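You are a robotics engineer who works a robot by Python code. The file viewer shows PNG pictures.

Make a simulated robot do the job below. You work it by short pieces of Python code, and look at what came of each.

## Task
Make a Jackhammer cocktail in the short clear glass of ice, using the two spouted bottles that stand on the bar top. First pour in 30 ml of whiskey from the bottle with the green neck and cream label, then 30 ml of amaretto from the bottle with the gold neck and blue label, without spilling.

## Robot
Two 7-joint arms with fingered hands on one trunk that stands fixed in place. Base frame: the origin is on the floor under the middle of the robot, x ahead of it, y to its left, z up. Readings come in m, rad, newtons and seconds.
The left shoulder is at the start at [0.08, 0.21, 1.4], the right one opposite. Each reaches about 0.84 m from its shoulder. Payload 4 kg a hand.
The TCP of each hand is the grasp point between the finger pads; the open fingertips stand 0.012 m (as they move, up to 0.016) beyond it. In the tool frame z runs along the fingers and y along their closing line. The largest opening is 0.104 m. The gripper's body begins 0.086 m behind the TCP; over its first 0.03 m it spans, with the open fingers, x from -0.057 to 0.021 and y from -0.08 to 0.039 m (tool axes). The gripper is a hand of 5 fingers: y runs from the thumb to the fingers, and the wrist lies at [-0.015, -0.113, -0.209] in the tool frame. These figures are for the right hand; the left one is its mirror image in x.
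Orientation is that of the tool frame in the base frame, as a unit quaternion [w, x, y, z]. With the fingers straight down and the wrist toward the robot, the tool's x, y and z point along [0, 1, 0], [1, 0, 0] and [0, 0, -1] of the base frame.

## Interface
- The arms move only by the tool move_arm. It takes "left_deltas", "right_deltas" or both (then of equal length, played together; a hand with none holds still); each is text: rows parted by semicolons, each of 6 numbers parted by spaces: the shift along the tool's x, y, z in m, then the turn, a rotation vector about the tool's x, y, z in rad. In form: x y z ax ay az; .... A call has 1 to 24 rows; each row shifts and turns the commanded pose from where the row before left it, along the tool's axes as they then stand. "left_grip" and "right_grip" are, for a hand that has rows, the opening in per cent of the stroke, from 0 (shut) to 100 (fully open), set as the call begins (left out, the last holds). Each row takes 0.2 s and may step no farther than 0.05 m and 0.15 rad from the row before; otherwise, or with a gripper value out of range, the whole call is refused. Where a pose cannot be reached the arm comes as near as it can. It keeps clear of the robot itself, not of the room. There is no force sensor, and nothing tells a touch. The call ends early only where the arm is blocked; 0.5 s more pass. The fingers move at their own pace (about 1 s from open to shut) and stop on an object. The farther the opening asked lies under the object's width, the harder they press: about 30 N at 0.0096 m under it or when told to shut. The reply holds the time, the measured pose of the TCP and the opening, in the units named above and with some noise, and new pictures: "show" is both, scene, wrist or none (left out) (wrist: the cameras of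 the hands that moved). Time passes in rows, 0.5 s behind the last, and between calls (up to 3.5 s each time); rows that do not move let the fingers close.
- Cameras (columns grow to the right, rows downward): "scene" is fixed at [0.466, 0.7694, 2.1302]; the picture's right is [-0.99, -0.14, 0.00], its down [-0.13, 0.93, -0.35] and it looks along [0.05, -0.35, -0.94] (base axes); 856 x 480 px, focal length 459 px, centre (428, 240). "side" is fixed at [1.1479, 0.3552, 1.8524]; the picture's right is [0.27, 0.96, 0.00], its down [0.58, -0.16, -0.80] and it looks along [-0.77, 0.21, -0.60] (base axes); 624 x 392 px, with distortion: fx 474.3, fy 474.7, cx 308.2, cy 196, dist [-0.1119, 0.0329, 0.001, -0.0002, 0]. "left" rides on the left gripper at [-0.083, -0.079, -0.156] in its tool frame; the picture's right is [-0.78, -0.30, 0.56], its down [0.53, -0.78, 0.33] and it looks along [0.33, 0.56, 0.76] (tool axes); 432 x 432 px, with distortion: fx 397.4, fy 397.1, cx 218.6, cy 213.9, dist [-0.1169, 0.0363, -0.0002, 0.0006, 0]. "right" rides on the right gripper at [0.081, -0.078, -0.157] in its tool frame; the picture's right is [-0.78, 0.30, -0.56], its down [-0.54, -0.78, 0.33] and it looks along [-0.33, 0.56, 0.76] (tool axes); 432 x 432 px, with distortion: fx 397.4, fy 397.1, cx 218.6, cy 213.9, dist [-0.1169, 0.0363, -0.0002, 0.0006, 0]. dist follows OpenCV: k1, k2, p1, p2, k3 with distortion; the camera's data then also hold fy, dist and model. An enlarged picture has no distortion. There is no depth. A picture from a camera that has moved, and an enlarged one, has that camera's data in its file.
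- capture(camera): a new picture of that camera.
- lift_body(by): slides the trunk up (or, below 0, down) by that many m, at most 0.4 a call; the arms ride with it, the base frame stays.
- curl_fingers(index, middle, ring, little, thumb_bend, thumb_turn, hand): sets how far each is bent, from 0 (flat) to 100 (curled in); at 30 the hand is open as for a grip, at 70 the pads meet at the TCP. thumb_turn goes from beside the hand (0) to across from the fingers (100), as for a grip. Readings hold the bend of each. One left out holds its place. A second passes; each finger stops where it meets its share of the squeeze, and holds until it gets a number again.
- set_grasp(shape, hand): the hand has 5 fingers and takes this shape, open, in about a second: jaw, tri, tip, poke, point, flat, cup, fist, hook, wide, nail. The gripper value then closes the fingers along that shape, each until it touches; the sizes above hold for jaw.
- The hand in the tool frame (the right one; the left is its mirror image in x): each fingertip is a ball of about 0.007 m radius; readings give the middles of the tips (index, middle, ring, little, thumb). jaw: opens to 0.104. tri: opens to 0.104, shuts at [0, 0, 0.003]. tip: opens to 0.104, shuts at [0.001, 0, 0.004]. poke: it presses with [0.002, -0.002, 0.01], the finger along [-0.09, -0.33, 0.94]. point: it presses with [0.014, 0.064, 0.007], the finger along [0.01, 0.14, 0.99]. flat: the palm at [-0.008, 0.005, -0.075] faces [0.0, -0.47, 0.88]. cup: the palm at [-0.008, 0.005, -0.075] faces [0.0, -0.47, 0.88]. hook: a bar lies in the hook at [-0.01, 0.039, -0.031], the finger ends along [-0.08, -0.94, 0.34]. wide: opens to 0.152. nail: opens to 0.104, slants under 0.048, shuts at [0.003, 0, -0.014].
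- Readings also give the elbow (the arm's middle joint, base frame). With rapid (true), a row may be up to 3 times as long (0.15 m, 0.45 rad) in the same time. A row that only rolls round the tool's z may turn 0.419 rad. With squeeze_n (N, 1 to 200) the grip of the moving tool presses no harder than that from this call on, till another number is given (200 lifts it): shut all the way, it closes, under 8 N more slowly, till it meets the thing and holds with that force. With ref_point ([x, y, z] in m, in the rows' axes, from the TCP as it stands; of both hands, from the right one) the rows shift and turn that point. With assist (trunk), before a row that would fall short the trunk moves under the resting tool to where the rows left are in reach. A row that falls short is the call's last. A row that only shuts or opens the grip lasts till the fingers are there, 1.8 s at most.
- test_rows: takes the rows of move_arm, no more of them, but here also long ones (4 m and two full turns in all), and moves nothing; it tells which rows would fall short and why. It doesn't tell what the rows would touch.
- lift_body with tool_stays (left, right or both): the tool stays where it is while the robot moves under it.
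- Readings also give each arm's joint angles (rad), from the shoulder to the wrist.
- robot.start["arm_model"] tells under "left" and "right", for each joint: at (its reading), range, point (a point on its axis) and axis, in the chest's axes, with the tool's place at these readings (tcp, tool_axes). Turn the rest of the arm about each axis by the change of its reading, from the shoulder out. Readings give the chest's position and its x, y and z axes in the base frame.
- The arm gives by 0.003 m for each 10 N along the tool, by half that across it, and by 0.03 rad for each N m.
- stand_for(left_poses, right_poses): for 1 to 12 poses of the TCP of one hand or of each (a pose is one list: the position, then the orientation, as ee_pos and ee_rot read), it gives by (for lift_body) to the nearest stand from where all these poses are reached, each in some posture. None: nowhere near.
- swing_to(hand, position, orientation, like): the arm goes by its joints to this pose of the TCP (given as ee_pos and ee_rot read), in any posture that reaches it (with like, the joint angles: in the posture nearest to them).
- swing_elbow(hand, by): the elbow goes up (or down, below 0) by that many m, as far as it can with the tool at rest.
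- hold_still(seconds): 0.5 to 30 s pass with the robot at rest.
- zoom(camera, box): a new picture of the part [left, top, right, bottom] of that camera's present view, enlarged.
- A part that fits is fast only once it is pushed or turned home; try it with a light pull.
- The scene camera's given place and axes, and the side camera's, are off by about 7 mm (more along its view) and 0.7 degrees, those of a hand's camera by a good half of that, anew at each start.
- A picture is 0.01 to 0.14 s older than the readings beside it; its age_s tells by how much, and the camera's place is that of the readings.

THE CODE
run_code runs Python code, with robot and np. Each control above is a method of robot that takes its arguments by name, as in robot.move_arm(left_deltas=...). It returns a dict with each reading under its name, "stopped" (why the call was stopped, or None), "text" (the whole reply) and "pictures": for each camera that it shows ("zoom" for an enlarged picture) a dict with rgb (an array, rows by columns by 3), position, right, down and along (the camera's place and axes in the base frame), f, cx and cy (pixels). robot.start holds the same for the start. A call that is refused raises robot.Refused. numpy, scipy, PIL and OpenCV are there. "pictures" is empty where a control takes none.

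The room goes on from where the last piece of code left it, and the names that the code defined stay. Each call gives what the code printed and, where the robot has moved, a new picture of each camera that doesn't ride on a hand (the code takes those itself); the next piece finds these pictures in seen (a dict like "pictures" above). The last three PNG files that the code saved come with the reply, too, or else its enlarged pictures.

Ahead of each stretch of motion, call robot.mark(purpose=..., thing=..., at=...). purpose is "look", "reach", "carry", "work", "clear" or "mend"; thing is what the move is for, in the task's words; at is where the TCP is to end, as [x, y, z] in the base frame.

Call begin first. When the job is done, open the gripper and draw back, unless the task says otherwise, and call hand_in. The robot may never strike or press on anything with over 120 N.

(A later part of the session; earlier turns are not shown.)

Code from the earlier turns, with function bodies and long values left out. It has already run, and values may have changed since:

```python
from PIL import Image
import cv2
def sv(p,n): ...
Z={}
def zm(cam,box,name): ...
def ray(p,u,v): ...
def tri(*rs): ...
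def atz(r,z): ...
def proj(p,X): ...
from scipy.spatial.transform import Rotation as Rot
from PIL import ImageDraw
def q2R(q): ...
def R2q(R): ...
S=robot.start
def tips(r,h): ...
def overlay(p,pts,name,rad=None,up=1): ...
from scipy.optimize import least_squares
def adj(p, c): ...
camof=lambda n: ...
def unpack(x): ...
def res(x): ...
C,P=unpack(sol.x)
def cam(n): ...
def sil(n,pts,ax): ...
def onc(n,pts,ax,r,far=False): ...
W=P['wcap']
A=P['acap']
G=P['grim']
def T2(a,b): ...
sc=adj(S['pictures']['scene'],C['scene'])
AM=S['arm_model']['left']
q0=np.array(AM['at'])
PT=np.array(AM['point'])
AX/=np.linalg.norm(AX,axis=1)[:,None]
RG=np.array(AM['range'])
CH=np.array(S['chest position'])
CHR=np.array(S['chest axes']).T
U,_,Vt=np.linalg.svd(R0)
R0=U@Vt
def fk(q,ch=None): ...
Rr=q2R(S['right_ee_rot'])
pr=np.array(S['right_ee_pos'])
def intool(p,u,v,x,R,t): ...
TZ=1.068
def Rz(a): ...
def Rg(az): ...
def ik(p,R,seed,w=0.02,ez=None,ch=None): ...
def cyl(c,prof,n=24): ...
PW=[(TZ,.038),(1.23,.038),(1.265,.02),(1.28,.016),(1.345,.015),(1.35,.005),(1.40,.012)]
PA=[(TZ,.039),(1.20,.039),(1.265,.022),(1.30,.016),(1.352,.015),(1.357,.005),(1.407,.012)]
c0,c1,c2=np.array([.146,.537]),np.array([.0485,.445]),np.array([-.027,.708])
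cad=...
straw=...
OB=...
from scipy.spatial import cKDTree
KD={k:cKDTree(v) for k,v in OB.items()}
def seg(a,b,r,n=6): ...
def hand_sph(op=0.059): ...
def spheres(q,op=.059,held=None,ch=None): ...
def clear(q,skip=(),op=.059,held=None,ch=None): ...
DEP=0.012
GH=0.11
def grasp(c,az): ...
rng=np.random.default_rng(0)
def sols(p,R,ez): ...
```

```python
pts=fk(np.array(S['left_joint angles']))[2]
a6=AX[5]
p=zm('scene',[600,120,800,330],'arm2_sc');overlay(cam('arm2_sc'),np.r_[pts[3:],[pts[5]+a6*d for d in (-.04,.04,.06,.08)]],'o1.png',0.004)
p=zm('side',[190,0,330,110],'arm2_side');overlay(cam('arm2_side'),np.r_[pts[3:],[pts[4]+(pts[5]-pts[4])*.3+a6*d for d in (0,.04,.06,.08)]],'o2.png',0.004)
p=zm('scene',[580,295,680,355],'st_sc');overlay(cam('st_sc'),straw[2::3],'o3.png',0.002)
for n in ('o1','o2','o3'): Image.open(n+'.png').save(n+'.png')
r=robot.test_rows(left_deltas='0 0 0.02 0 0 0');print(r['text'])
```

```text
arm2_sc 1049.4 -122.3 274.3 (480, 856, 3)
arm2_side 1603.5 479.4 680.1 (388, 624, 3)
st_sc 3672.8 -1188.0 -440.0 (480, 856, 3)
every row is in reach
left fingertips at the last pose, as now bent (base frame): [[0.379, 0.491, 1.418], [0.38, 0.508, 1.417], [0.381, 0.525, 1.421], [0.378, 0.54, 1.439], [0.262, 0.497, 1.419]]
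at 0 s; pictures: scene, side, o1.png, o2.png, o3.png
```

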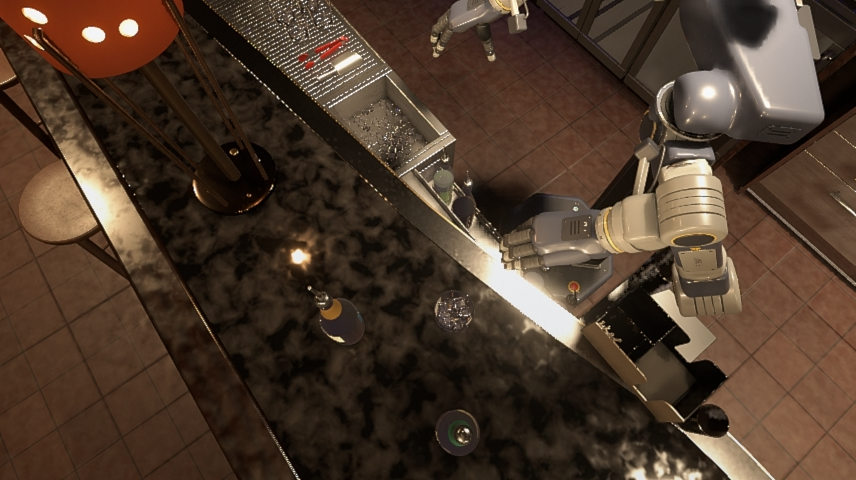

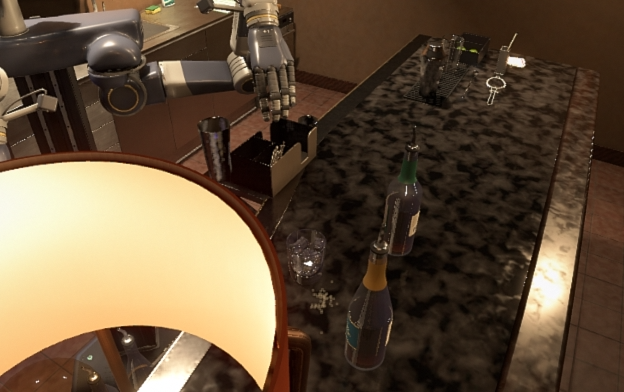

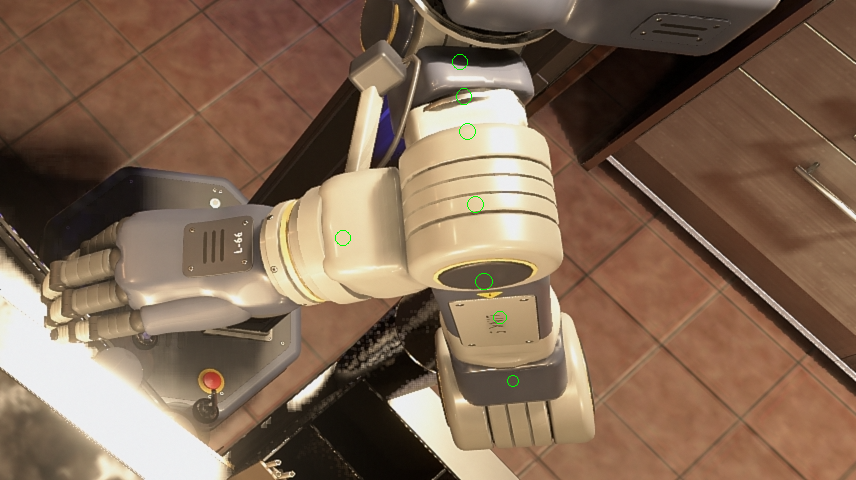

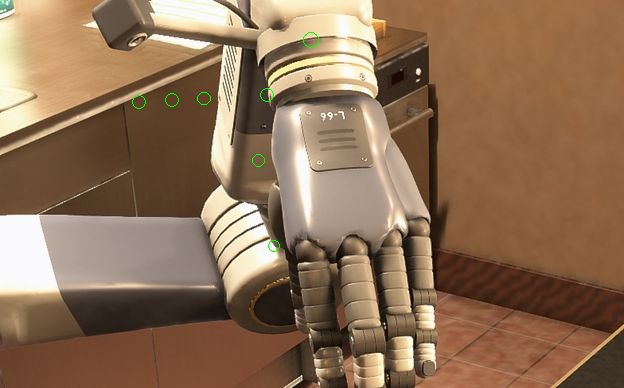

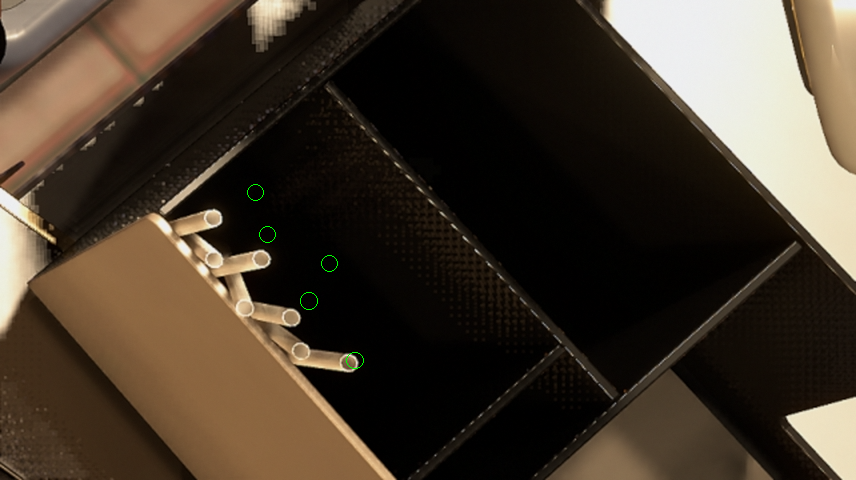

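```python
straw=np.array([[*atz(ray(cam('st_sc'),u,v),zz)[:2],z] for (u,v),zz in zip([(213,217),(214,260),(261,259),(245,308),(291,317),(301,351),(349,362)],[1.2,1.2,1.21,1.2,1.21,1.205,1.216]) for z in (1.18,1.2,1.218)])
print(straw[2::3]);OB['straw']=straw;KD['straw']=cKDTree(straw)
def fkax(q,ch=None):
    ch=CH if ch is None else ch
    R=np.eye(3);t=np.zeros(3);pts=[];axs=[]
    for i in range(7):
        pts.append(R@PT[i]+t);axs.append(R@AX[i])
        Ri=cv2.Rodrigues(AX[i]*(q[i]-q0[i]))[0]
        t=t+R@(PT[i]-Ri@PT[i]);R=R@Ri
    return ch+CHR@(R@np.array(AM['tcp'])+t),CHR@R@R0,ch+np.array(pts)@CHR.T,np.array(axs)@CHR.T
def fk(q,ch=None): return fkax(q,ch)[:3]
def spheres(q,op=.059,held=None,ch=None):
    p,R,pts,ax=fkax(q,ch);H=hand_sph(op)
    parts={'hand':np.c_[p+H[:,:3]@R.T,H[:,3]],'wrist':np.array([np.r_[pts[5],.055]]),'fore':np.array(seg(pts[4],pts[4]*.5+pts[5]*.5,.043,4)+seg(pts[3],pts[4],.048,3)),
      'plate':np.array(seg(pts[4]*.7+pts[5]*.3+.015*ax[5],pts[5]+.06*ax[5],.037,7)),'upper':np.array(seg(pts[2],pts[3],.05,7))}
    if held is not None: parts['held']=np.c_[p+held[:,:3]@R.T,held[:,3]]
    return parts
def dik(q,p,R,it=12,ch=None):
    q=q.copy()
    for _ in range(it):
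        pp,RR,pts,ax=fkax(q,ch)
        e=np.r_[p-pp,.3*cv2.Rodrigues(R@RR.T)[0].ravel()]
        if np.linalg.norm(e)<1e-4:break
        J=np.r_[np.cross(ax,pp-pts).T,.3*ax.T];free=np.ones(7,bool)
        for k in range(3):
            Jf=J*free;dq=Jf.T@np.linalg.solve(Jf@Jf.T+1e-4*np.eye(6),e)
            bad=((q+dq<RG[:,0]+.02)|(q+dq>RG[:,1]-.02))&free
            if not bad.any():break
            free&=~bad
        q=np.clip(q+dq,RG[:,0]+.02,RG[:,1]-.02)
    return q,np.linalg.norm(e)
def heldsph(prof):
    zs=np.arange(TZ+.025,1.40,.012);return np.array([[TZ+GH-z,0,-DEP,np.interp(z,*zip(*prof))] for z in zs])
def tiptool(b,az): 
    p,R=grasp(P[b+'cap'],az);return R.T@(P[b+'tip']-p)
def pourR(rel,taz,th):
    # rel: angle of tipping direction to the right of tool z; taz: azimuth of tipping; th: tilt
    ax=Rz(taz)@np.array([0,1,0.]);return Rot.from_rotvec(ax*np.radians(th)).as_matrix()@Rg(taz+rel)
def pourpose(tt,rel,taz,th,h,back=0.015):
    R=pourR(rel,taz,th);tip=G+np.array([0,0,h])-back*(Rz(taz)@np.array([1,0,0.]));return tip-R@tt,R
for b,nm,az,rel,taz,prof in [('w','whisky',22,48,-65,PW),('a','amar',14,38,-48,PA)]:
    tt=tiptool(b,az);print(nm,tt)
    for th,h in [(70,.1),(85,.04),(115,.025)]:
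        p,R=pourpose(tt,rel,taz,th,h)
        for ez in (1.40,):
            for q in sols(p,R,ez):
                if q[2]<0.5 and q[0]>0: print(th,np.round(q,2),np.round(fk(q)[2][[3,5]],2).ravel(),clear(q,(nm,),.047,heldsph(prof)))
```

```text
[[0.142  0.5432 1.218 ]
 [0.1417 0.554  1.218 ]
 [0.1337 0.5545 1.218 ]
 [0.134  0.565  1.218 ]
 [0.1264 0.5678 1.218 ]
 [0.1221 0.5748 1.218 ]
 [0.1146 0.5782 1.218 ]]
whisky [-0.2196 -0.0102 -0.0078]
70 [ 1.85  1.54 -2.26  0.97 -2.12 -0.73 -2.02] [-0.02  0.49  1.4   0.13  0.69  1.24] {'caddy': (0.068, 'wrist'), 'straw': (0.045, 'fore')}
85 [ 1.85  1.55 -2.27  0.98 -2.09 -0.71 -2.31] [-0.02  0.49  1.41  0.13  0.69  1.24] {'glass': (0.035, 'held'), 'caddy': (0.069, 'wrist'), 'straw': (0.047, 'fore')}
amar [-0.2263 -0.0061 -0.003 ]
at 0 s; pictures: none, as the robot has not moved
```

```python
SH=fk(q0)[2][1]
def family(p,R,ch=None,n=36):
    # all postures: random seeds by damped IK, sorted by swivel
    out=[]
    for i in range(160):
        q,e=dik(rng.uniform(RG[:,0],RG[:,1]),p,R,it=40,ch=ch)
        if e<3e-4 and q[0]>-.5 and not any(np.abs(q-o).max()<.25 for o in out): out.append(q)
    return sorted(out,key=lambda q:(q[5]>0,q[2]))
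for b,nm,az,rel,taz,prof in [('w','whisky',22,48,-85,PW),('a','amar',14,38,-48,PA)]:
    tt=tiptool(b,az);print(nm,tt)
    for th,h in [(85,.04),(112,.025)]:
        p,R=pourpose(tt,rel,taz,th,h)
        for q in family(p,R):
            print(th,np.round(q,2),np.round(fk(q)[2][[3,5]],2).ravel(),clear(q,(nm,'glass'),.047,heldsph(prof)))
```

```text
whisky [-0.2196 -0.0102 -0.0078]
112 [ 1.47  1.13 -0.39  0.67  1.75 -1.13 -1.71] [0.1  0.47 1.25 0.2  0.74 1.33] {'caddy': (0.039, 'upper'), 'straw': (0.019, 'fore'), 'tin': (0.006, 'upper')}
112 [ 1.34  1.1   0.02  0.67  1.4  -1.25 -1.71] [0.14 0.46 1.25 0.2  0.74 1.33] {'caddy': (0.045, 'upper'), 'straw': (0.014, 'fore'), 'tin': (0.032, 'upper')}
112 [ 1.18  1.14  0.5   0.67  1.   -1.39 -1.77] [0.19 0.45 1.26 0.2  0.74 1.33] {'straw': (0.039, 'fore')}
112 [ 1.02  1.33  1.26  0.67  0.31 -1.54 -1.96] [0.25 0.45 1.32 0.2  0.74 1.33] {}
112 [ 1.02  1.54  1.88  0.67 -0.3  -1.54 -2.17] [0.25 0.46 1.4  0.2  0.74 1.33] {}
112 [ 1.11  1.68  2.37  0.67 -0.78 -1.45 -2.32] [0.22 0.47 1.45 0.2  0.74 1.33] {}
112 [ 1.55  1.71 -2.48  0.68  1.    1.01  0.77] [0.07 0.51 1.46 0.2  0.74 1.33] {}
112 [ 1.68  1.38 -1.41  0.68 -0.3   0.89  1.18] [0.03 0.5  1.34 0.2  0.74 1.33] {'tin': (0.061, 'upper')}
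112 [ 1.57  1.19 -0.75  0.68 -1.05  1.03  1.39] [0.07 0.48 1.27 0.2  0.74 1.33] {'caddy': (0.057, 'upper'), 'straw': (0.036, 'fore'), 'tin': (0.005, 'upper')}
112 [ 1.43  1.11 -0.27  0.68 -1.5   1.17  1.44] [0.11 0.47 1.25 0.2  0.74 1.33] {'caddy': (0.037, 'upper'), 'straw': (0.014, 'fore'), 'tin': (0.011, 'upper')}
112 [ 1.34  1.1   0.02  0.68 -1.74  1.25  1.43] [0.14 0.46 1.25 0.2  0.74 1.33] {'caddy': (0.045, 'upper'), 'straw': (0.014, 'fore'), 'tin': (0.032, 'upper')}
112 [ 1.24  1.12  0.31  0.68 -1.99  1.34  1.4 ] [0.17 0.45 1.25 0.2  0.74 1.33] {'caddy': (0.064, 'upper'), 'straw': (0.027, 'fore'), 'tin': (0.056, 'upper')}
112 [ 1.15  1.16  0.61  0.68 -2.24  1.42  1.36] [0.2  0.45 1.26 0.2  0.74 1.33] {'straw': (0.046, 'fore')}
112 [ 1.04  1.27  1.09  0.68 -2.67  1.51  1.24] [0.24 0.45 1.3  0.2  0.74 1.33] {}
112 [1.1  1.67 2.34 0.68 2.4  1.46 0.83] [0.23 0.47 1.45 0.2  0.74 1.33] {}
amar [-0.2263 -0.0061 -0.003 ]
85 [ 1.38  0.54  0.17  1.47  0.88 -1.09 -0.8 ] [0.11 0.34 1.13 0.11 0.61 1.28] {'whisky': (0.05, 'hand'), 'caddy': (0.008, 'fore'), 'straw': (0.005, 'fore'), 'tin': (0.005, 'fore'), 'bar': (0.015, 'upper')}
85 [ 1.13  0.59  0.54  1.47  0.77 -1.19 -0.91] [0.15 0.34 1.14 0.11 0.61 1.28] {'whisky': (0.05, 'hand'), 'caddy': (0.018, 'fore'), 'straw': (-0.003, 'fore'), 'tin': (0.032, 'fore'), 'bar': (0.023, 'upper')}
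85 [ 0.85  0.76  1.03  1.47  0.55 -1.34 -1.11] [0.22 0.35 1.18 0.11 0.61 1.28] {'whisky': (0.05, 'hand'), 'caddy': (0.039, 'fore'), 'straw': (-0.003, 'fore'), 'bar': (0.058, 'upper')}
85 [ 0.72  1.12  1.53  1.47  0.19 -1.48 -1.47] [0.3  0.37 1.27 0.11 0.61 1.28] {'whisky': (0.05, 'hand'), 'caddy': (0.057, 'wrist'), 'straw': (0.011, 'wrist')}
85 [ 1.69  0.54 -0.26  1.47 -2.15  0.96  2.45] [0.06 0.35 1.13 0.11 0.61 1.28] {'whisky': (0.05, 'hand'), 'caddy': (-0.006, 'fore'), 'straw': (0.006, 'plate'), 'tin': (-0.026, 'fore'), 'bar': (0.016, 'upper')}
85 [ 1.34  0.54  0.23  1.47 -2.28  1.1   2.33] [0.12 0.34 1.13 0.11 0.61 1.28] {'whisky': (0.05, 'hand'), 'caddy': (0.003, 'plate'), 'straw': (-0.005, 'plate'), 'tin': (0.009, 'fore'), 'bar': (0.015, 'upper')}
85 [ 0.88  0.74  0.98  1.47 -2.56  1.33  2.06] [0.22 0.35 1.17 0.11 0.61 1.28] {'whisky': (0.05, 'hand'), 'caddy': (0.017, 'plate'), 'straw': (-0.023, 'plate'), 'tin': (0.068, 'fore'), 'bar': (0.053, 'upper')}
112 [ 1.66  0.65 -0.38  1.72  0.67 -1.03 -0.67] [0.06 0.37 1.15 0.15 0.56 1.37] {'whisky': (0.064, 'hand'), 'caddy': (0.008, 'fore'), 'straw': (0.054, 'fore'), 'tin': (-0.028, 'fore'), 'bar': (0.032, 'upper')}
112 [ 1.41  0.61 -0.04  1.72  0.6  -1.12 -0.81] [0.1  0.36 1.14 0.15 0.56 1.37] {'whisky': (0.064, 'hand'), 'caddy': (0.036, 'fore'), 'straw': (0.051, 'fore'), 'tin': (0.011, 'fore'), 'bar': (0.026, 'upper')}
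112 [ 1.18  0.63  0.26  1.72  0.54 -1.19 -0.93] [0.15 0.36 1.15 0.15 0.56 1.37] {'whisky': (0.064, 'hand'), 'caddy': (0.058, 'fore'), 'straw': (0.053, 'fore'), 'tin': (0.037, 'fore'), 'bar': (0.028, 'upper')}
112 [ 0.94  0.7   0.6   1.72  0.45 -1.27 -1.09] [0.2  0.35 1.16 0.15 0.56 1.37] {'whisky': (0.064, 'hand'), 'straw': (0.06, 'fore'), 'tin': (0.069, 'fore'), 'bar': (0.042, 'upper')}
112 [ 0.67  0.9   1.02  1.72  0.28 -1.36 -1.35] [0.27 0.34 1.21 0.15 0.56 1.37] {'whisky': (0.064, 'hand')}
112 [ 0.53  1.23  1.4   1.72  0.04 -1.42 -1.7 ] [0.33 0.34 1.3  0.15 0.56 1.37] {'whisky': (0.064, 'hand')}
112 [ 0.52  1.52  1.66  1.72 -0.17 -1.4  -2.01] [0.35 0.34 1.39 0.15 0.56 1.37] {'whisky': (0.064, 'hand')}
112 [ 0.63  1.92  2.03  1.72 -0.44 -1.28 -2.41] [0.32 0.36 1.51 0.15 0.56 1.37] {'whisky': (0.064, 'hand')}
112 [ 1.68  0.65 -0.4   1.72 -2.47  1.02  2.48] [0.05 0.37 1.15 0.15 0.56 1.37] {'whisky': (0.064, 'hand'), 'caddy': (0.007, 'fore'), 'straw': (0.054, 'fore'), 'tin': (-0.031, 'fore'), 'bar': (0.032, 'upper')}
112 [ 1.37  0.61  0.02  1.72 -2.55  1.13  2.31] [0.11 0.36 1.14 0.15 0.56 1.37] {'whisky': (0.064, 'hand'), 'caddy': (0.04, 'fore'), 'straw': (0.045, 'plate'), 'tin': (0.016, 'fore'), 'bar': (0.026, 'upper')}
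112 [ 0.86  0.74  0.71  1.72 -2.73  1.29  1.99] [0.21 0.35 1.17 0.15 0.56 1.37] {'whisky': (0.064, 'hand'), 'straw': (0.045, 'plate'), 'bar': (0.05, 'upper')}
112 [0.58 1.81 1.92 1.72 2.77 1.32 0.84] [0.33 0.35 1.48 0.15 0.56 1.37] {'whisky': (0.064, 'hand'), 'straw': (0.057, 'plate')}
112 [0.74 2.08 2.25 1.72 2.6  1.18 0.55] [0.28 0.37 1.56 0.15 0.56 1.37] {'whisky': (0.064, 'hand'), 'straw': (0.067, 'plate')}
at 0 s; pictures: none, as the robot has not moved
```

```python
AZW=10
pW,RW=grasp(W,AZW)
qS=np.array(S['left_joint angles'])
for back,up,ez in [(0.07,0.08,1.33),(0.075,0.10,1.36),(0.08,0.12,1.40)]:
    dirv=Rz(AZW+10)@np.array([1,0,0.])
    pp=pW-back*dirv+[0,0,up]
    q,e=ik(pp,RW,np.array([0.7,1.3,1.7,1.2,0.4,-1.1,-0.7]),w=0.001,ez=ez)
    print(pp,np.round(q,2),e,fk(q)[2][3])
    for t in np.linspace(0,1,11):
        qq=qS+(q-qS)*t;p_,R_,pts=fk(qq)
        s=np.clip((p_-fk(qS)[0])@(pp-fk(qS)[0])/np.sum((pp-fk(qS)[0])**2),0,1)
        print('  ',round(t,1),np.round(p_,3),round(np.linalg.norm(p_-(fk(qS)[0]*(1-s)+pp*s)),3),clear(qq))
```

```text
[0.3538 0.7649 1.258 ] [ 0.66  1.32  1.83  1.34  0.3  -1.26 -0.32] 2.66191949394171e-09 [0.3218 0.3738 1.33  ]
   0.0 [0.319 0.496 1.442] 0.0 {}
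   0.1 [0.344 0.504 1.504] 0.068 {}
   0.2 [0.351 0.518 1.563] 0.128 {}
   0.3 [0.34  0.544 1.612] 0.178 {}
   0.4 [0.32  0.581 1.641] 0.217 {}
   0.5 [0.297 0.63  1.643] 0.243 {}
   0.6 [0.28  0.683 1.615] 0.253 {}
   0.7 [0.276 0.733 1.558] 0.237 {}
   0.8 [0.287 0.769 1.474] 0.189 {}
   0.9 [0.315 0.782 1.371] 0.109 {'straw': (0.063, 'wrist')}
   1.0 [0.354 0.765 1.258] 0.0 {'whisky': (0.028, 'hand'), 'caddy': (0.05, 'wrist'), 'straw': (0.012, 'wrist')}
[0.3491 0.7632 1.278 ] [ 0.67  1.41  1.89  1.39  0.2  -1.3  -0.35] 2.699668154083581e-09 [0.324  0.3805 1.36  ]
   0.0 [0.319 0.496 1.442] 0.0 {}
   0.1 [0.343 0.504 1.507] 0.07 {}
   0.2 [0.346 0.519 1.571] 0.134 {}
   0.3 [0.332 0.543 1.623] 0.188 {}
   0.4 [0.307 0.579 1.655] 0.23 {}
   0.5 [0.28  0.627 1.66 ] 0.258 {}
   0.6 [0.259 0.681 1.634] 0.269 {}
   0.7 [0.253 0.732 1.576] 0.251 {}
   0.8 [0.267 0.769 1.492] 0.2 {}
   0.9 [0.3   0.783 1.39 ] 0.114 {}
   1.0 [0.349 0.763 1.278] 0.0 {'whisky': (0.037, 'hand'), 'caddy': (0.062, 'wrist'), 'straw': (0.018, 'wrist')}
[0.3444 0.7615 1.298 ] [ 0.7   1.54  1.97  1.43  0.07 -1.33 -0.41] 2.5642256245488737e-09 [0.321  0.3894 1.4   ]
   0.0 [0.319 0.496 1.442] 0.0 {}
   0.1 [0.34  0.506 1.512] 0.075 {}
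   0.2 [0.34  0.52  1.582] 0.144 {}
   0.3 [0.32  0.543 1.639] 0.204 {}
   0.4 [0.288 0.579 1.675] 0.25 {}
   0.5 [0.253 0.627 1.681] 0.282 {}
   0.6 [0.227 0.682 1.655] 0.293 {}
   0.7 [0.22  0.735 1.596] 0.272 {}
   0.8 [0.238 0.773 1.51 ] 0.216 {}
   0.9 [0.281 0.785 1.407] 0.123 {}
   1.0 [0.344 0.762 1.298] 0.0 {'whisky': (0.048, 'hand'), 'straw': (0.029, 'wrist')}
at 0 s; pictures: none, as the robot has not moved
```

```python
def minclear(qs,skip=(),op=.059,held=None):
    o={}
    for q in qs:
        for k,v in clear(q,skip,op,held).items():
            if k not in o or v[0]<o[k][0]: o[k]=v
    return o
p0=fk(qS)[0]
for AZ in (15,22):
  pW,RW=grasp(W,AZ)
  for back,up,ez in [(0.065,0.07,1.22),(0.065,0.07,1.25),(0.065,0.07,1.28),(0.065,0.07,1.31)]:
    pp=pW-back*(Rz(AZ+8)@np.array([1,0,0.]))+[0,0,up]
    q,e=ik(pp,RW,np.array([0.7,1.0,1.3,1.2,0.4,-1.1,-0.3]),w=0.001,ez=ez)
    qs=[qS+(q-qS)*t for t in np.linspace(0,1,31)];ps=np.array([fk(x)[0] for x in qs]);u=(pp-p0)/np.linalg.norm(pp-p0)
    s=np.clip((ps-p0)@u,0,np.linalg.norm(pp-p0))
    print(AZ,ez,np.round(q,2),'dev',np.linalg.norm(ps-p0-s[:,None]*u,axis=1).max().round(3),minclear(qs))
    qq=q;path=[]
    for t in np.linspace(0,1,8):
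        qq,e=dik(qq,pp+(pW-pp)*t,RW);path.append(qq)
    print('     grasp',np.round(qq,2),fk(qq)[2][3],minclear(path,('whisky',)))
```

```text
15 1.22 [ 0.56  0.94  1.42  1.37  0.65 -0.97  0.  ] dev 0.202 {'whisky': (0.025, 'hand'), 'straw': (0.01, 'wrist'), 'caddy': (0.044, 'wrist')}
     grasp [ 0.62  0.93  1.43  1.    0.86 -0.77 -0.33] [0.2855 0.3333 1.2192] {'caddy': (0.044, 'wrist'), 'straw': (0.01, 'wrist'), 'bar': (0.04, 'wrist')}
15 1.25 [ 0.55  1.05  1.56  1.37  0.57 -1.04 -0.1 ] dev 0.218 {'whisky': (0.025, 'hand'), 'straw': (0.01, 'wrist'), 'caddy': (0.044, 'wrist')}
     grasp [ 0.62  1.01  1.58  1.    0.76 -0.83 -0.41] [0.2992 0.3408 1.242 ] {'caddy': (0.044, 'wrist'), 'straw': (0.01, 'wrist'), 'bar': (0.04, 'wrist')}
15 1.28 [ 0.55  1.15  1.69  1.37  0.49 -1.09 -0.21] dev 0.234 {'whisky': (0.025, 'hand'), 'straw': (0.01, 'wrist'), 'caddy': (0.044, 'wrist')}
     grasp [ 0.62  1.09  1.72  1.    0.67 -0.88 -0.49] [0.3085 0.3499 1.2644] {'caddy': (0.044, 'wrist'), 'straw': (0.01, 'wrist'), 'bar': (0.04, 'wrist')}
15 1.31 [ 0.57  1.25  1.8   1.37  0.42 -1.13 -0.31] dev 0.251 {'whisky': (0.025, 'hand'), 'straw': (0.01, 'wrist'), 'caddy': (0.044, 'wrist')}
     grasp [ 0.64  1.16  1.85  1.    0.59 -0.92 -0.56] [0.3138 0.3603 1.2865] {'caddy': (0.044, 'wrist'), 'straw': (0.01, 'wrist'), 'bar': (0.04, 'wrist')}
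22 1.22 [ 0.42  0.93  1.48  1.45  0.64 -0.81  0.  ] dev 0.218 {'whisky': (0.025, 'hand'), 'straw': (0.019, 'wrist'), 'caddy': (0.045, 'wrist')}
     grasp [ 0.53  0.91  1.43  1.05  0.96 -0.61 -0.38] [0.2925 0.3124 1.2144] {'caddy': (0.045, 'wrist'), 'straw': (0.019, 'wrist'), 'bar': (0.04, 'wrist')}
22 1.25 [ 0.42  1.04  1.6   1.45  0.6  -0.88 -0.12] dev 0.232 {'whisky': (0.025, 'hand'), 'straw': (0.019, 'wrist'), 'caddy': (0.045, 'wrist')}
     grasp [ 0.53  1.    1.58  1.05  0.88 -0.67 -0.47] [0.3078 0.3193 1.2379] {'caddy': (0.045, 'wrist'), 'straw': (0.019, 'wrist'), 'bar': (0.04, 'wrist')}
22 1.28 [ 0.43  1.15  1.72  1.45  0.55 -0.93 -0.23] dev 0.247 {'whisky': (0.025, 'hand'), 'straw': (0.019, 'wrist'), 'caddy': (0.045, 'wrist')}
     grasp [ 0.53  1.08  1.72  1.05  0.8  -0.73 -0.55] [0.3185 0.328  1.261 ] {'caddy': (0.045, 'wrist'), 'straw': (0.019, 'wrist'), 'bar': (0.04, 'wrist')}
22 1.31 [ 0.45  1.25  1.83  1.45  0.5  -0.98 -0.34] dev 0.262 {'whisky': (0.025, 'hand'), 'straw': (0.019, 'wrist'), 'caddy': (0.045, 'wrist')}
     grasp [ 0.55  1.15  1.84  1.05  0.73 -0.79 -0.63] [0.3252 0.3384 1.2837] {'caddy': (0.045, 'wrist'), 'straw': (0.019, 'wrist'), 'bar': (0.04, 'wrist')}
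at 0 s; pictures: none, as the robot has not moved
```

```python
from scipy.spatial.transform import Slerp
def slerp(Ra,Rb,t): return Ra@cv2.Rodrigues(cv2.Rodrigues(Ra.T@Rb)[0]*t)[0]
def ang(Ra,Rb): return float(np.linalg.norm(cv2.Rodrigues(Ra.T@Rb)[0]))
AZW=15;pW,RW=grasp(W,AZW)
ppW=pW-0.06*(Rz(AZW)@np.array([1,0,0.]))+[0,0,0.095]
RS=fk(qS)[1]
def track(q,poses):
    qs=[];emax=0
    for p,R in poses:
        q,e=dik(q,p,R);qs.append(q);emax=max(emax,e)
    return np.array(qs),emax
def line(pa,Ra,pb,Rb,n): return [(pa+(pb-pa)*t,slerp(Ra,Rb,t)) for t in np.linspace(0,1,n+1)[1:]]
qs,e=track(qS,line(p0,RS,ppW,RW,30));print('plain',np.round(qs[::5],2),np.round(qs[-1],2),e)
for f in (0.3,0.45,0.6):
  for q3 in (0.5,0.9,1.3):
    pm=p0+(ppW-p0)*f+[0,0,0.02];Rm=slerp(RS,RW,f+0.1)
    def ff(q):
        pp,RR,_=fk(q);return np.r_[(pp-pm)*10,cv2.Rodrigues(Rm.T@RR)[0].ravel()*3,q[2]-q3]
    s=least_squares(ff,np.array([1,1,q3,1.6,.8,-1.6,-.2]),bounds=(RG[:,0]+.02,RG[:,1]-.02));qm=s.x
    l1=[qS+(qm-qS)*t for t in np.linspace(0,1,21)];ps=np.array([fk(x)[0] for x in l1]);u=(pm-p0)/np.linalg.norm(pm-p0)
    sp=np.clip((ps-p0)@u,0,np.linalg.norm(pm-p0));dev=np.linalg.norm(ps-p0-sp[:,None]*u,axis=1).max()
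    l2,e=track(qm,line(pm,Rm,ppW,RW,16));l3,e3=track(l2[-1],line(ppW,RW,pW,RW,6))
    print(f,q3,round(s.cost,5),np.round(qm,2),'dev',round(dev,3),'->',np.round(l3[-1],2),np.round(fk(l3[-1])[2][3],2),round(e,4),minclear(l1+list(l2)),minclear(l3,('whisky',)))
```

```text
plain [[ 1.67  1.57 -0.55  1.51  1.61 -1.9  -0.06]
 [ 1.75  1.34 -0.51  1.54  1.52 -1.71  0.02]
 [ 1.78  1.12 -0.48  1.55  1.42 -1.51  0.11]
 [ 1.78  0.91 -0.44  1.55  1.32 -1.27  0.22]
 [ 1.73  0.73 -0.4   1.53  1.23 -1.    0.36]
 [ 1.63  0.61 -0.35  1.46  1.1  -0.69  0.58]] [ 1.49  0.57 -0.28  1.37  0.88 -0.45  0.9 ] 2.645432937421641e-05
0.3 0.5 0.01184 [ 1.17  1.1   0.38  1.63  0.84 -1.99  0.01] dev 0.04 -> [ 0.77  0.7   0.85  1.    1.16 -0.55 -0.11] [0.22 0.33 1.16] 0.0 {'straw': (0.014, 'fore'), 'tin': (0.061, 'upper'), 'whisky': (0.029, 'hand'), 'bar': (0.044, 'upper'), 'caddy': (0.043, 'fore')} {'caddy': (0.036, 'fore'), 'straw': (0.025, 'fore'), 'bar': (0.04, 'wrist')}
0.3 0.9 0.10864 [ 1.03  1.11  0.55  1.64  0.7  -1.99 -0.11] dev 0.056 -> [ 0.73  0.73  0.96  1.    1.11 -0.59 -0.14] [0.23 0.33 1.17] 0.0 {'straw': (0.019, 'fore'), 'whisky': (0.029, 'hand'), 'bar': (0.051, 'upper'), 'caddy': (0.047, 'fore')} {'caddy': (0.041, 'fore'), 'straw': (0.029, 'fore'), 'bar': (0.04, 'wrist')}
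0.3 1.3 0.02147 [ 0.55  1.98  1.48  1.64 -0.84 -1.99 -1.11] dev 0.257 -> [ 0.85  1.46  2.47  1.    0.13 -1.05 -0.97] [0.29 0.43 1.38] 0.0 {'whisky': (0.029, 'hand'), 'straw': (0.025, 'wrist'), 'caddy': (0.068, 'wrist')} {'caddy': (0.061, 'wrist'), 'straw': (0.029, 'wrist'), 'bar': (0.04, 'wrist')}
0.45 0.5 0.0 [ 1.12  0.96  0.5   1.66  0.79 -1.78  0.1 ] dev 0.058 -> [ 0.77  0.7   0.86  1.    1.15 -0.55 -0.11] [0.22 0.33 1.16] 0.0 {'tin': (0.052, 'upper'), 'straw': (0.015, 'fore'), 'caddy': (0.043, 'fore'), 'whisky': (0.029, 'hand'), 'bar': (0.044, 'upper')} {'caddy': (0.036, 'fore'), 'straw': (0.025, 'fore'), 'bar': (0.04, 'wrist')}
0.45 0.9 0.0 [ 0.86  1.15  0.9   1.66  0.45 -1.95 -0.15] dev 0.093 -> [ 0.62  0.96  1.48  1.    0.83 -0.79 -0.36] [0.29 0.34 1.23] 0.0 {'whisky': (0.029, 'hand'), 'straw': (0.025, 'wrist'), 'caddy': (0.068, 'wrist')} {'caddy': (0.061, 'wrist'), 'straw': (0.029, 'wrist'), 'bar': (0.04, 'wrist')}
0.45 1.3 0.00388 [ 0.66  1.52  1.33  1.65 -0.12 -1.99 -0.59] dev 0.173 -> [ 0.69  1.27  2.05  1.    0.44 -0.98 -0.69] [0.31 0.38 1.32] 0.0 {'whisky': (0.029, 'hand'), 'straw': (0.025, 'wrist'), 'caddy': (0.068, 'wrist')} {'caddy': (0.061, 'wrist'), 'straw': (0.029, 'wrist'), 'bar': (0.04, 'wrist')}
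0.6 0.5 0.0 [ 1.1   0.78  0.5   1.66  0.83 -1.45  0.26] dev 0.078 -> [ 0.84  0.66  0.68  1.    1.23 -0.49 -0.06] [0.2  0.33 1.15] 0.0 {'tin': (0.038, 'upper'), 'straw': (0.011, 'fore'), 'caddy': (0.036, 'fore'), 'whisky': (0.03, 'hand'), 'bar': (0.033, 'upper')} {'caddy': (0.029, 'fore'), 'straw': (0.018, 'fore'), 'bar': (0.032, 'upper')}
0.6 0.9 0.0 [ 0.84  0.94  0.9   1.66  0.6  -1.61  0.07] dev 0.105 -> [ 0.65  0.84  1.23  1.    0.97 -0.69 -0.24] [0.27 0.33 1.2 ] 0.0 {'straw': (0.026, 'wrist'), 'whisky': (0.03, 'hand'), 'caddy': (0.062, 'fore')} {'caddy': (0.054, 'fore'), 'straw': (0.029, 'wrist'), 'bar': (0.04, 'wrist')}
0.6 1.3 0.0 [ 0.67  1.25  1.3   1.66  0.25 -1.76 -0.24] dev 0.155 -> [ 0.63  1.11  1.76  1.    0.65 -0.89 -0.51] [0.31 0.35 1.27] 0.0 {'whisky': (0.03, 'hand'), 'straw': (0.026, 'wrist'), 'caddy': (0.068, 'wrist')} {'caddy': (0.061, 'wrist'), 'straw': (0.029, 'wrist'), 'bar': (0.04, 'wrist')}
at 0 s; pictures: none, as the robot has not moved
```

```python
AZW=18;pW,RW=grasp(W,AZW)
ppW=pW-0.06*(Rz(AZW)@np.array([1,0,0.]))+[0,0,0.10]
f=0.5;q3=1.03
pm=p0+(ppW-p0)*f+[0,0,0.02];Rm=slerp(RS,RW,f+0.1)
def ff(q):
    pp,RR,_=fk(q);return np.r_[(pp-pm)*10,cv2.Rodrigues(Rm.T@RR)[0].ravel()*3,q[2]-q3]
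qm=least_squares(ff,np.array([1,1,q3,1.6,.8,-1.6,-.2]),bounds=(RG[:,0]+.02,RG[:,1]-.02)).x
l1=[qS+(qm-qS)*t for t in np.linspace(0,1,21)]
print(qm,minclear(l1),np.array([fk(x)[0] for x in l1])[::4])
ST={}
def upd(r):
    global CH
    ST['r']=r;ST['q']=np.array(r['left_joint angles']);ST['p']=np.array(r['left_ee_pos']);ST['R']=q2R(r['left_ee_rot']);CH=np.array(r['chest position'])
    print('t',r['time'],'stop',r['stopped'],'p',ST['p'],'err mm',np.round((ST['p']-ST['cp'])*1000,1),'rot',np.round(cv2.Rodrigues(ST['R']@ST['cR'].T)[0].ravel(),3),'w',r['left_gripper_width'],'q',np.round(ST['q'],2),'elb',r['left_elbow'],'chest z',CH[2])
def rows(poses,p=None,R=None):
    p=ST['cp'] if p is None else p;R=ST['cR'] if R is None else R;out=[]
    for pn,Rn in poses:
        d=R.T@(pn-p);w=cv2.Rodrigues(R.T@Rn)[0].ravel();out.append(' '.join('%.5f'%x for x in np.r_[d,w]));p,R=pn,Rn
    return '; '.join(out)
def go(poses,**k):
    r=robot.move_arm(left_deltas=rows(poses),**k);ST['cp'],ST['cR']=poses[-1];upd(r);return r
assert not [k for k,v in minclear(l1).items() if v[0]<0.03]
robot.mark(purpose='reach',thing='whiskey bottle with the green neck',at=[float(x) for x in pW])
r=robot.swing_to(hand='left',position=[float(x) for x in pm],orientation=R2q(Rm),like=[float(x) for x in qm])
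ST['cp'],ST['cR']=pm,Rm;upd(r);print(r['text'])
pl=robot.capture(camera='left')['pictures']['left'];sv(pl,'l.png')
```

```text
[ 0.7685  1.1554  1.03    1.699   0.3749 -1.8679 -0.1624] {} [[0.3189 0.4957 1.4415]
 [0.3492 0.5033 1.4944]
 [0.3565 0.5265 1.5302]
 [0.3507 0.5663 1.5291]
 [0.3437 0.6097 1.4787]
 [0.3405 0.6338 1.3798]]
t 4.8 stop None p [0.3406 0.6338 1.3802] err mm [ 0.1 -0.   0.4] rot [ 0.001  0.001 -0.002] w 0.1035 q [ 0.62  1.77  1.63  1.71 -0.4  -1.87 -0.83] elb [0.3309, 0.3653, 1.4611] chest z 1.4019
time: 4.8
left_ee_pos: [0.3406, 0.6338, 1.3802]
left_ee_rot: [0.485, 0.267, 0.829, 0.077]
left_gripper_width: 0.1035
left_shape: jaw
left_bend: [30.0, 30.0, 30.0, 30.0, 30.0, 97.0]
left_fingertips: [[-0.0063, 0.0581, 0.0034], [0.0105, 0.0593, 0.0036], [0.0276, 0.0595, -0.0001], [0.043, 0.0568, -0.0187], [0.0001, -0.0586, 0.0019]]
left_joint angles: [0.625, 1.77, 1.627, 1.71, -0.405, -1.874, -0.827]
left_elbow: [0.3309, 0.3653, 1.4611]
right_ee_pos: [0.4927, 0.0514, 1.3574]
right_ee_rot: [-0.001, 0.707, 0.707, -0.001]
right_gripper_width: 0.1035
right_shape: jaw
right_bend: [30.0, 30.0, 30.0, 30.0, 30.0, 97.0]
right_fingertips: [[0.0057, 0.0579, 0.003], [-0.0102, 0.0593, 0.0037], [-0.0284, 0.0591, 0.0002], [-0.0426, 0.0572, -0.019], [-0.0001, -0.0589, 0.0014]]
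right_joint angles: [0.009, 1.682, -1.077, 1.475, 0.948, -1.93, 1.211]
right_elbow: [0.3797, -0.2284, 1.4259]
trunk travel left (down, up): [-0.775, 0.065]
chest position: [0.0043, 0.0028, 1.4019]
chest axes: [[1.0, 0.0, -0.0026], [0.0, 1.0, -0.0015], [0.0026, 0.0015, 1.0]]
at 5 s; pictures: scene, side, l.png
```

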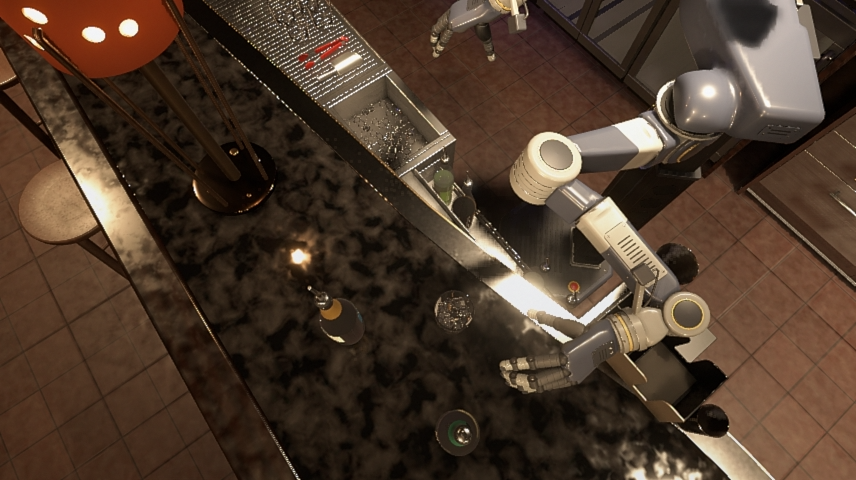

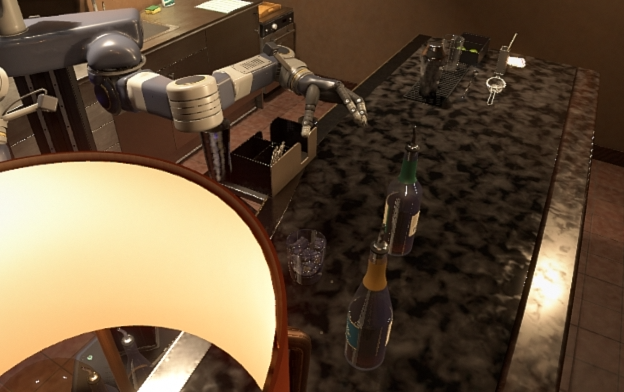

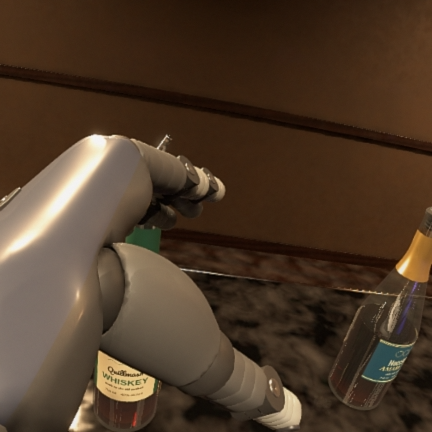

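```python
def ease(n,a=0.25):
    # trapezoid speed profile, fractions at the end of each of n rows
    t=(np.arange(n)+.5)/n;v=np.minimum(1,np.minimum(t,1-t)/a+0.12);return np.cumsum(v)/v.sum()
def bez(cp,t):
    cp=[np.array(c,float) for c in cp]
    while len(cp)>1: cp=[a+(b-a)*t for a,b in zip(cp,cp[1:])]
    return cp[0]
path=[(bez([pm,(pm+ppW)/2+[-0.005,0.015,0.02],ppW],t),slerp(Rm,RW,t)) for t in ease(11)]
qs,e=track(ST['q'],path);print(e,np.round(qs[-1],2),minclear(qs))
print(robot.test_rows(left_deltas=rows(path+[(pW,RW)]))['text'])
assert not [k for k,v in minclear(qs).items() if v[0]<0.02]
r=go(path)
pl=robot.capture(camera='left')['pictures']['left'];sv(pl,'l.png')
```

```text
4.406359694394366e-06 [ 0.69  1.65  2.2   1.42  0.11 -1.16 -0.67] {'whisky': (0.034, 'hand'), 'straw': (0.03, 'wrist')}
every row is in reach
left fingertips at the last pose, as now bent (base frame): [[0.404, 0.846, 1.184], [0.405, 0.848, 1.167], [0.401, 0.847, 1.15], [0.383, 0.839, 1.135], [0.439, 0.735, 1.178]]
t 7.5 stop None p [0.3621 0.771  1.2785] err mm [-0.  -0.9  0.5] rot [-0.001 -0.002 -0.   ] w 0.1035 q [ 0.69  1.67  2.19  1.44  0.09 -1.17 -0.66] elb [0.3202, 0.3864, 1.4384] chest z 1.3951
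at 7 s; pictures: scene, side, l.png
```

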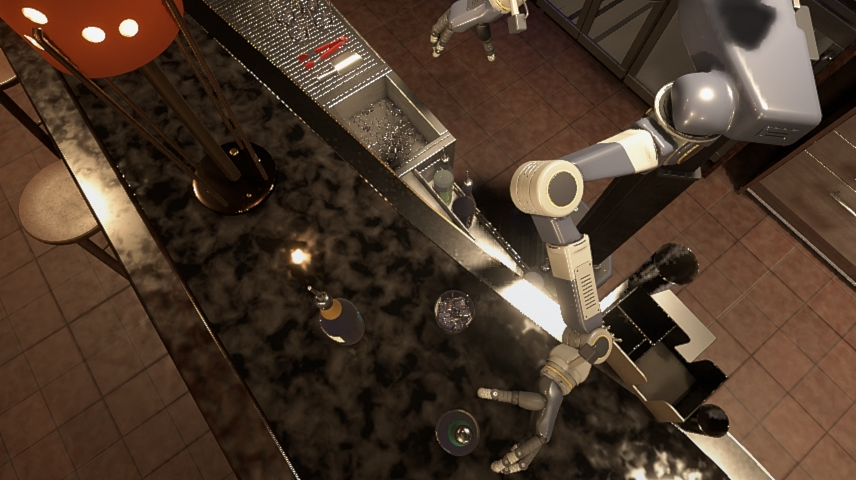

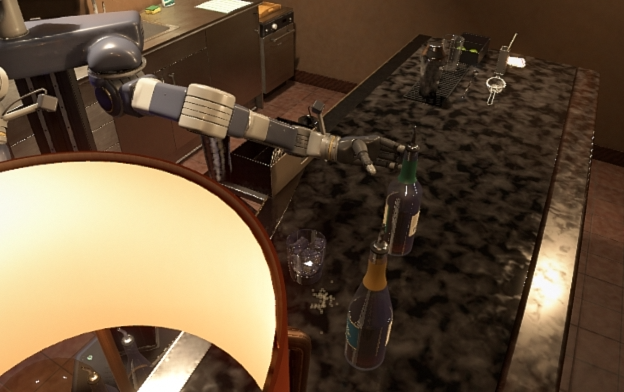

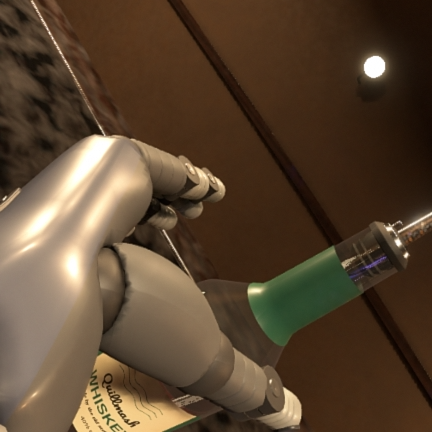

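```python
def circ(c,r,z,n=40): a=np.linspace(0,2*np.pi,n);return np.c_[c[0]+r*np.cos(a),c[1]+r*np.sin(a),np.full(n,z)]
def draw(p,curves,name,pts=None,rad=0.007):
    im=Image.fromarray(p['rgb']);d=ImageDraw.Draw(im)
    for c in curves: d.line([tuple(x) for x in proj(p,c)],fill=(0,255,255))
    if pts is not None:
        for X in pts:
            u,v=proj(p,X)[0];r=rad*p['f']/((X-p['position'])@p['along']);d.ellipse([u-r,v-r,u+r,v+r],outline=(0,255,0))
    im.save(name)
TL2=tips(ST['r'],'left')
zm('scene',[425,380,555,480],'pg_sc');zm('side',[330,115,450,200],'pg_side');zm('left',[170,130,432,392],'pg_l')
cv=[circ(W,.0151,1.34),circ(W,.038,1.23),circ(W,.02,1.264),circ(W,.0151,1.315)]
draw(cam('pg_sc'),cv,'o1.png',TL2);draw(cam('pg_side'),cv,'o2.png',TL2);draw(cam('pg_l'),cv,'o3.png',TL2)
```

```text
pg_sc 2203.7 130.4 -672.0 (480, 856, 3)
pg_side 2140.7 -61.9 370.4 (388, 624, 3)
pg_l 623.9 78.4 136.6 (432, 432, 3)
at 7 s; pictures: o1.png, o2.png, o3.png
```

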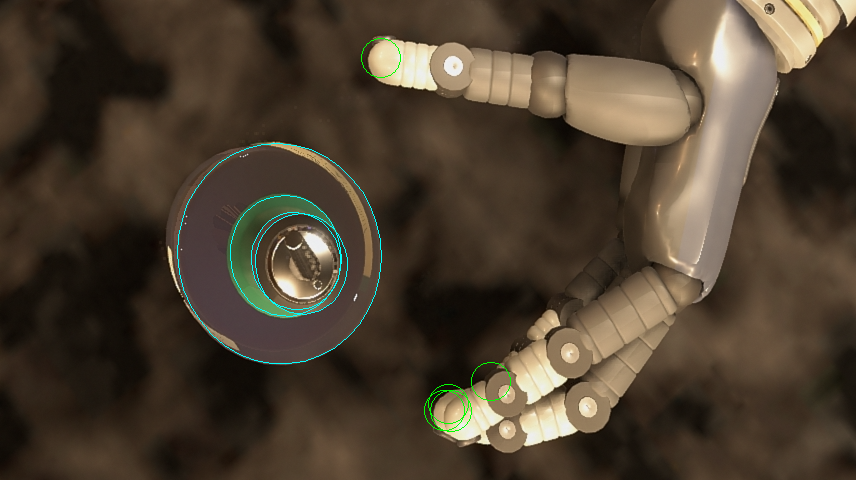

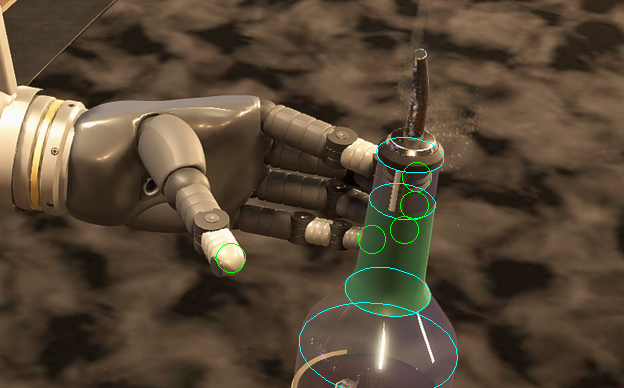

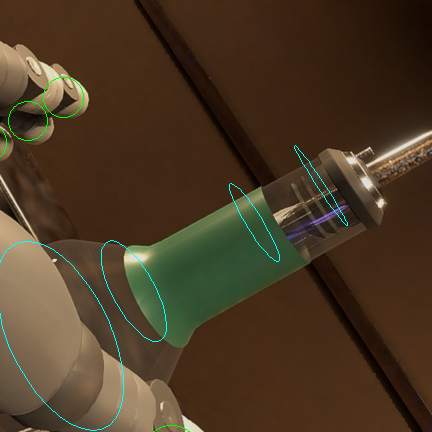

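```python
pW=pW+np.array([0.0007,-0.0007,0])
path=[(bez([ppW,ppW*.35+pW*.65+[0,0,0.005],pW],t),RW) for t in ease(8)]
qs,e=track(ST['q'],path);print(e,np.round(qs[-1],2),minclear(qs))
r=go(path)
zm('scene',[415,375,545,475],'in_sc');zm('side',[320,150,450,260],'in_side')
r=go([(pW,RW)],left_grip=0)
print(r['left_bend'],r['left_fingertips'])
zm('scene',[415,375,545,475],'cl_sc');zm('side',[320,150,450,260],'cl_side')
pl=robot.capture(camera='left')['pictures']['left'];sv(pl,'l.png')
```

```text
7.581760900789341e-05 [ 0.73  1.41  2.3   1.05  0.32 -1.   -0.88] {'whisky': (0.005, 'hand'), 'caddy': (0.063, 'wrist'), 'straw': (0.031, 'wrist'), 'bar': (0.04, 'wrist')}
t 9.4 stop None p [0.4217 0.7893 1.1772] err mm [ 1.8 -0.5 -0.8] rot [-0.001 -0.    -0.006] w 0.1035 q [ 0.68  1.34  2.17  1.04  0.42 -0.98 -0.79] elb [0.3174, 0.3834, 1.3438] chest z 1.4018
in_sc 2203.7 178.4 -648.0 (480, 856, 3)
in_side 1657.0 40.5 162.4 (388, 624, 3)
t 11.3 stop None p [0.4222 0.7894 1.1773] err mm [ 2.3 -0.4 -0.7] rot [ 0.004  0.003 -0.003] w 0.0627 q [ 0.68  1.34  2.17  1.04  0.42 -0.98 -0.8 ] elb [0.32, 0.3829, 1.3448] chest z 1.4018
[46.0, 46.0, 45.0, 45.0, 46.0, 99.0] [[-0.0059, 0.0377, 0.0042], [0.0111, 0.0388, 0.0045], [0.0279, 0.0398, 0.0006], [0.0427, 0.0429, -0.0127], [-0.0001, -0.0396, 0.0033]]
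cl_sc 2203.7 178.4 -648.0 (480, 856, 3)
cl_side 1657.0 40.5 162.4 (388, 624, 3)
at 11 s; pictures: scene, side, cl_sc.png, cl_side.png, l.png
```

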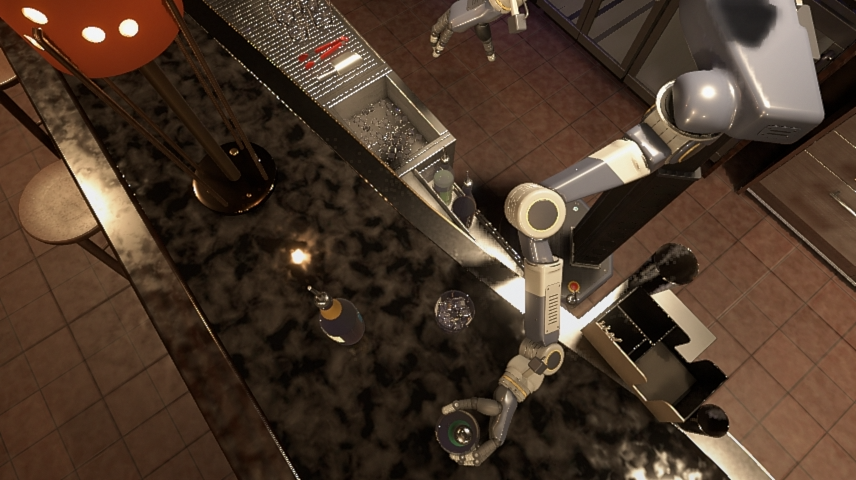

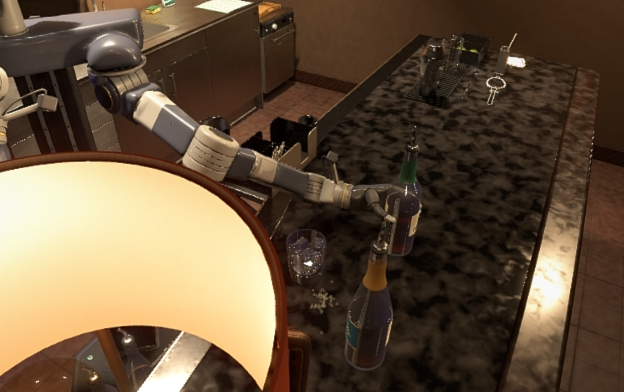

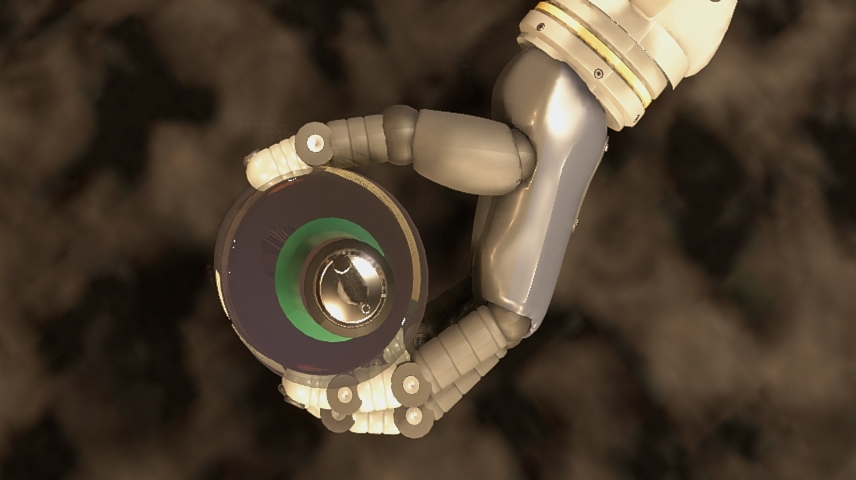

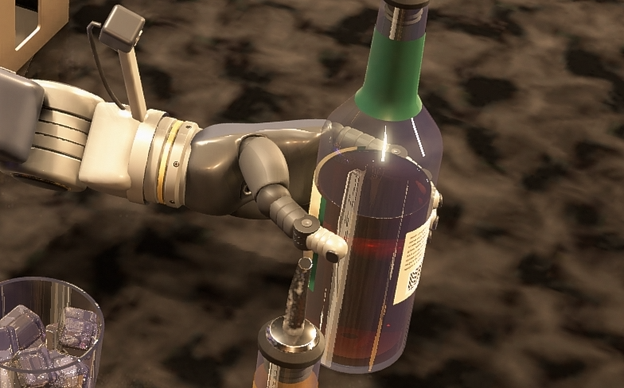

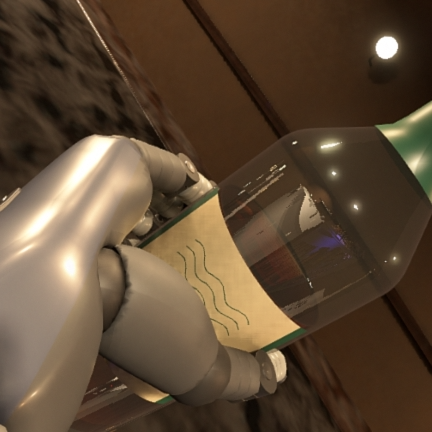

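```python
ST['graspW']=(ST['p'].copy(),ST['R'].copy())
zm('left',[190,110,420,340],'lv0_l');zm('side',[355,172,459,238],'lv0_side');zm('scene',[410,400,510,456],'lv0_sc')
def gam(n,g=0.6,out=None):
    a=(np.asarray(Z[n]['rgb'])/255.)**g;Image.fromarray((a*255).astype('uint8')).save(out or n+'g.png')
gam('lv0_l');gam('lv0_side');gam('lv0_sc')
```

```text
lv0_l 717.5 52.9 194.6 (432, 432, 3)
lv0_side 2761.0 -268.7 141.6 (388, 624, 3)
lv0_sc 3929.9 154.1 -1369.3 (480, 856, 3)
at 11 s; pictures: lv0_lg.png, lv0_sideg.png, lv0_scg.png
```

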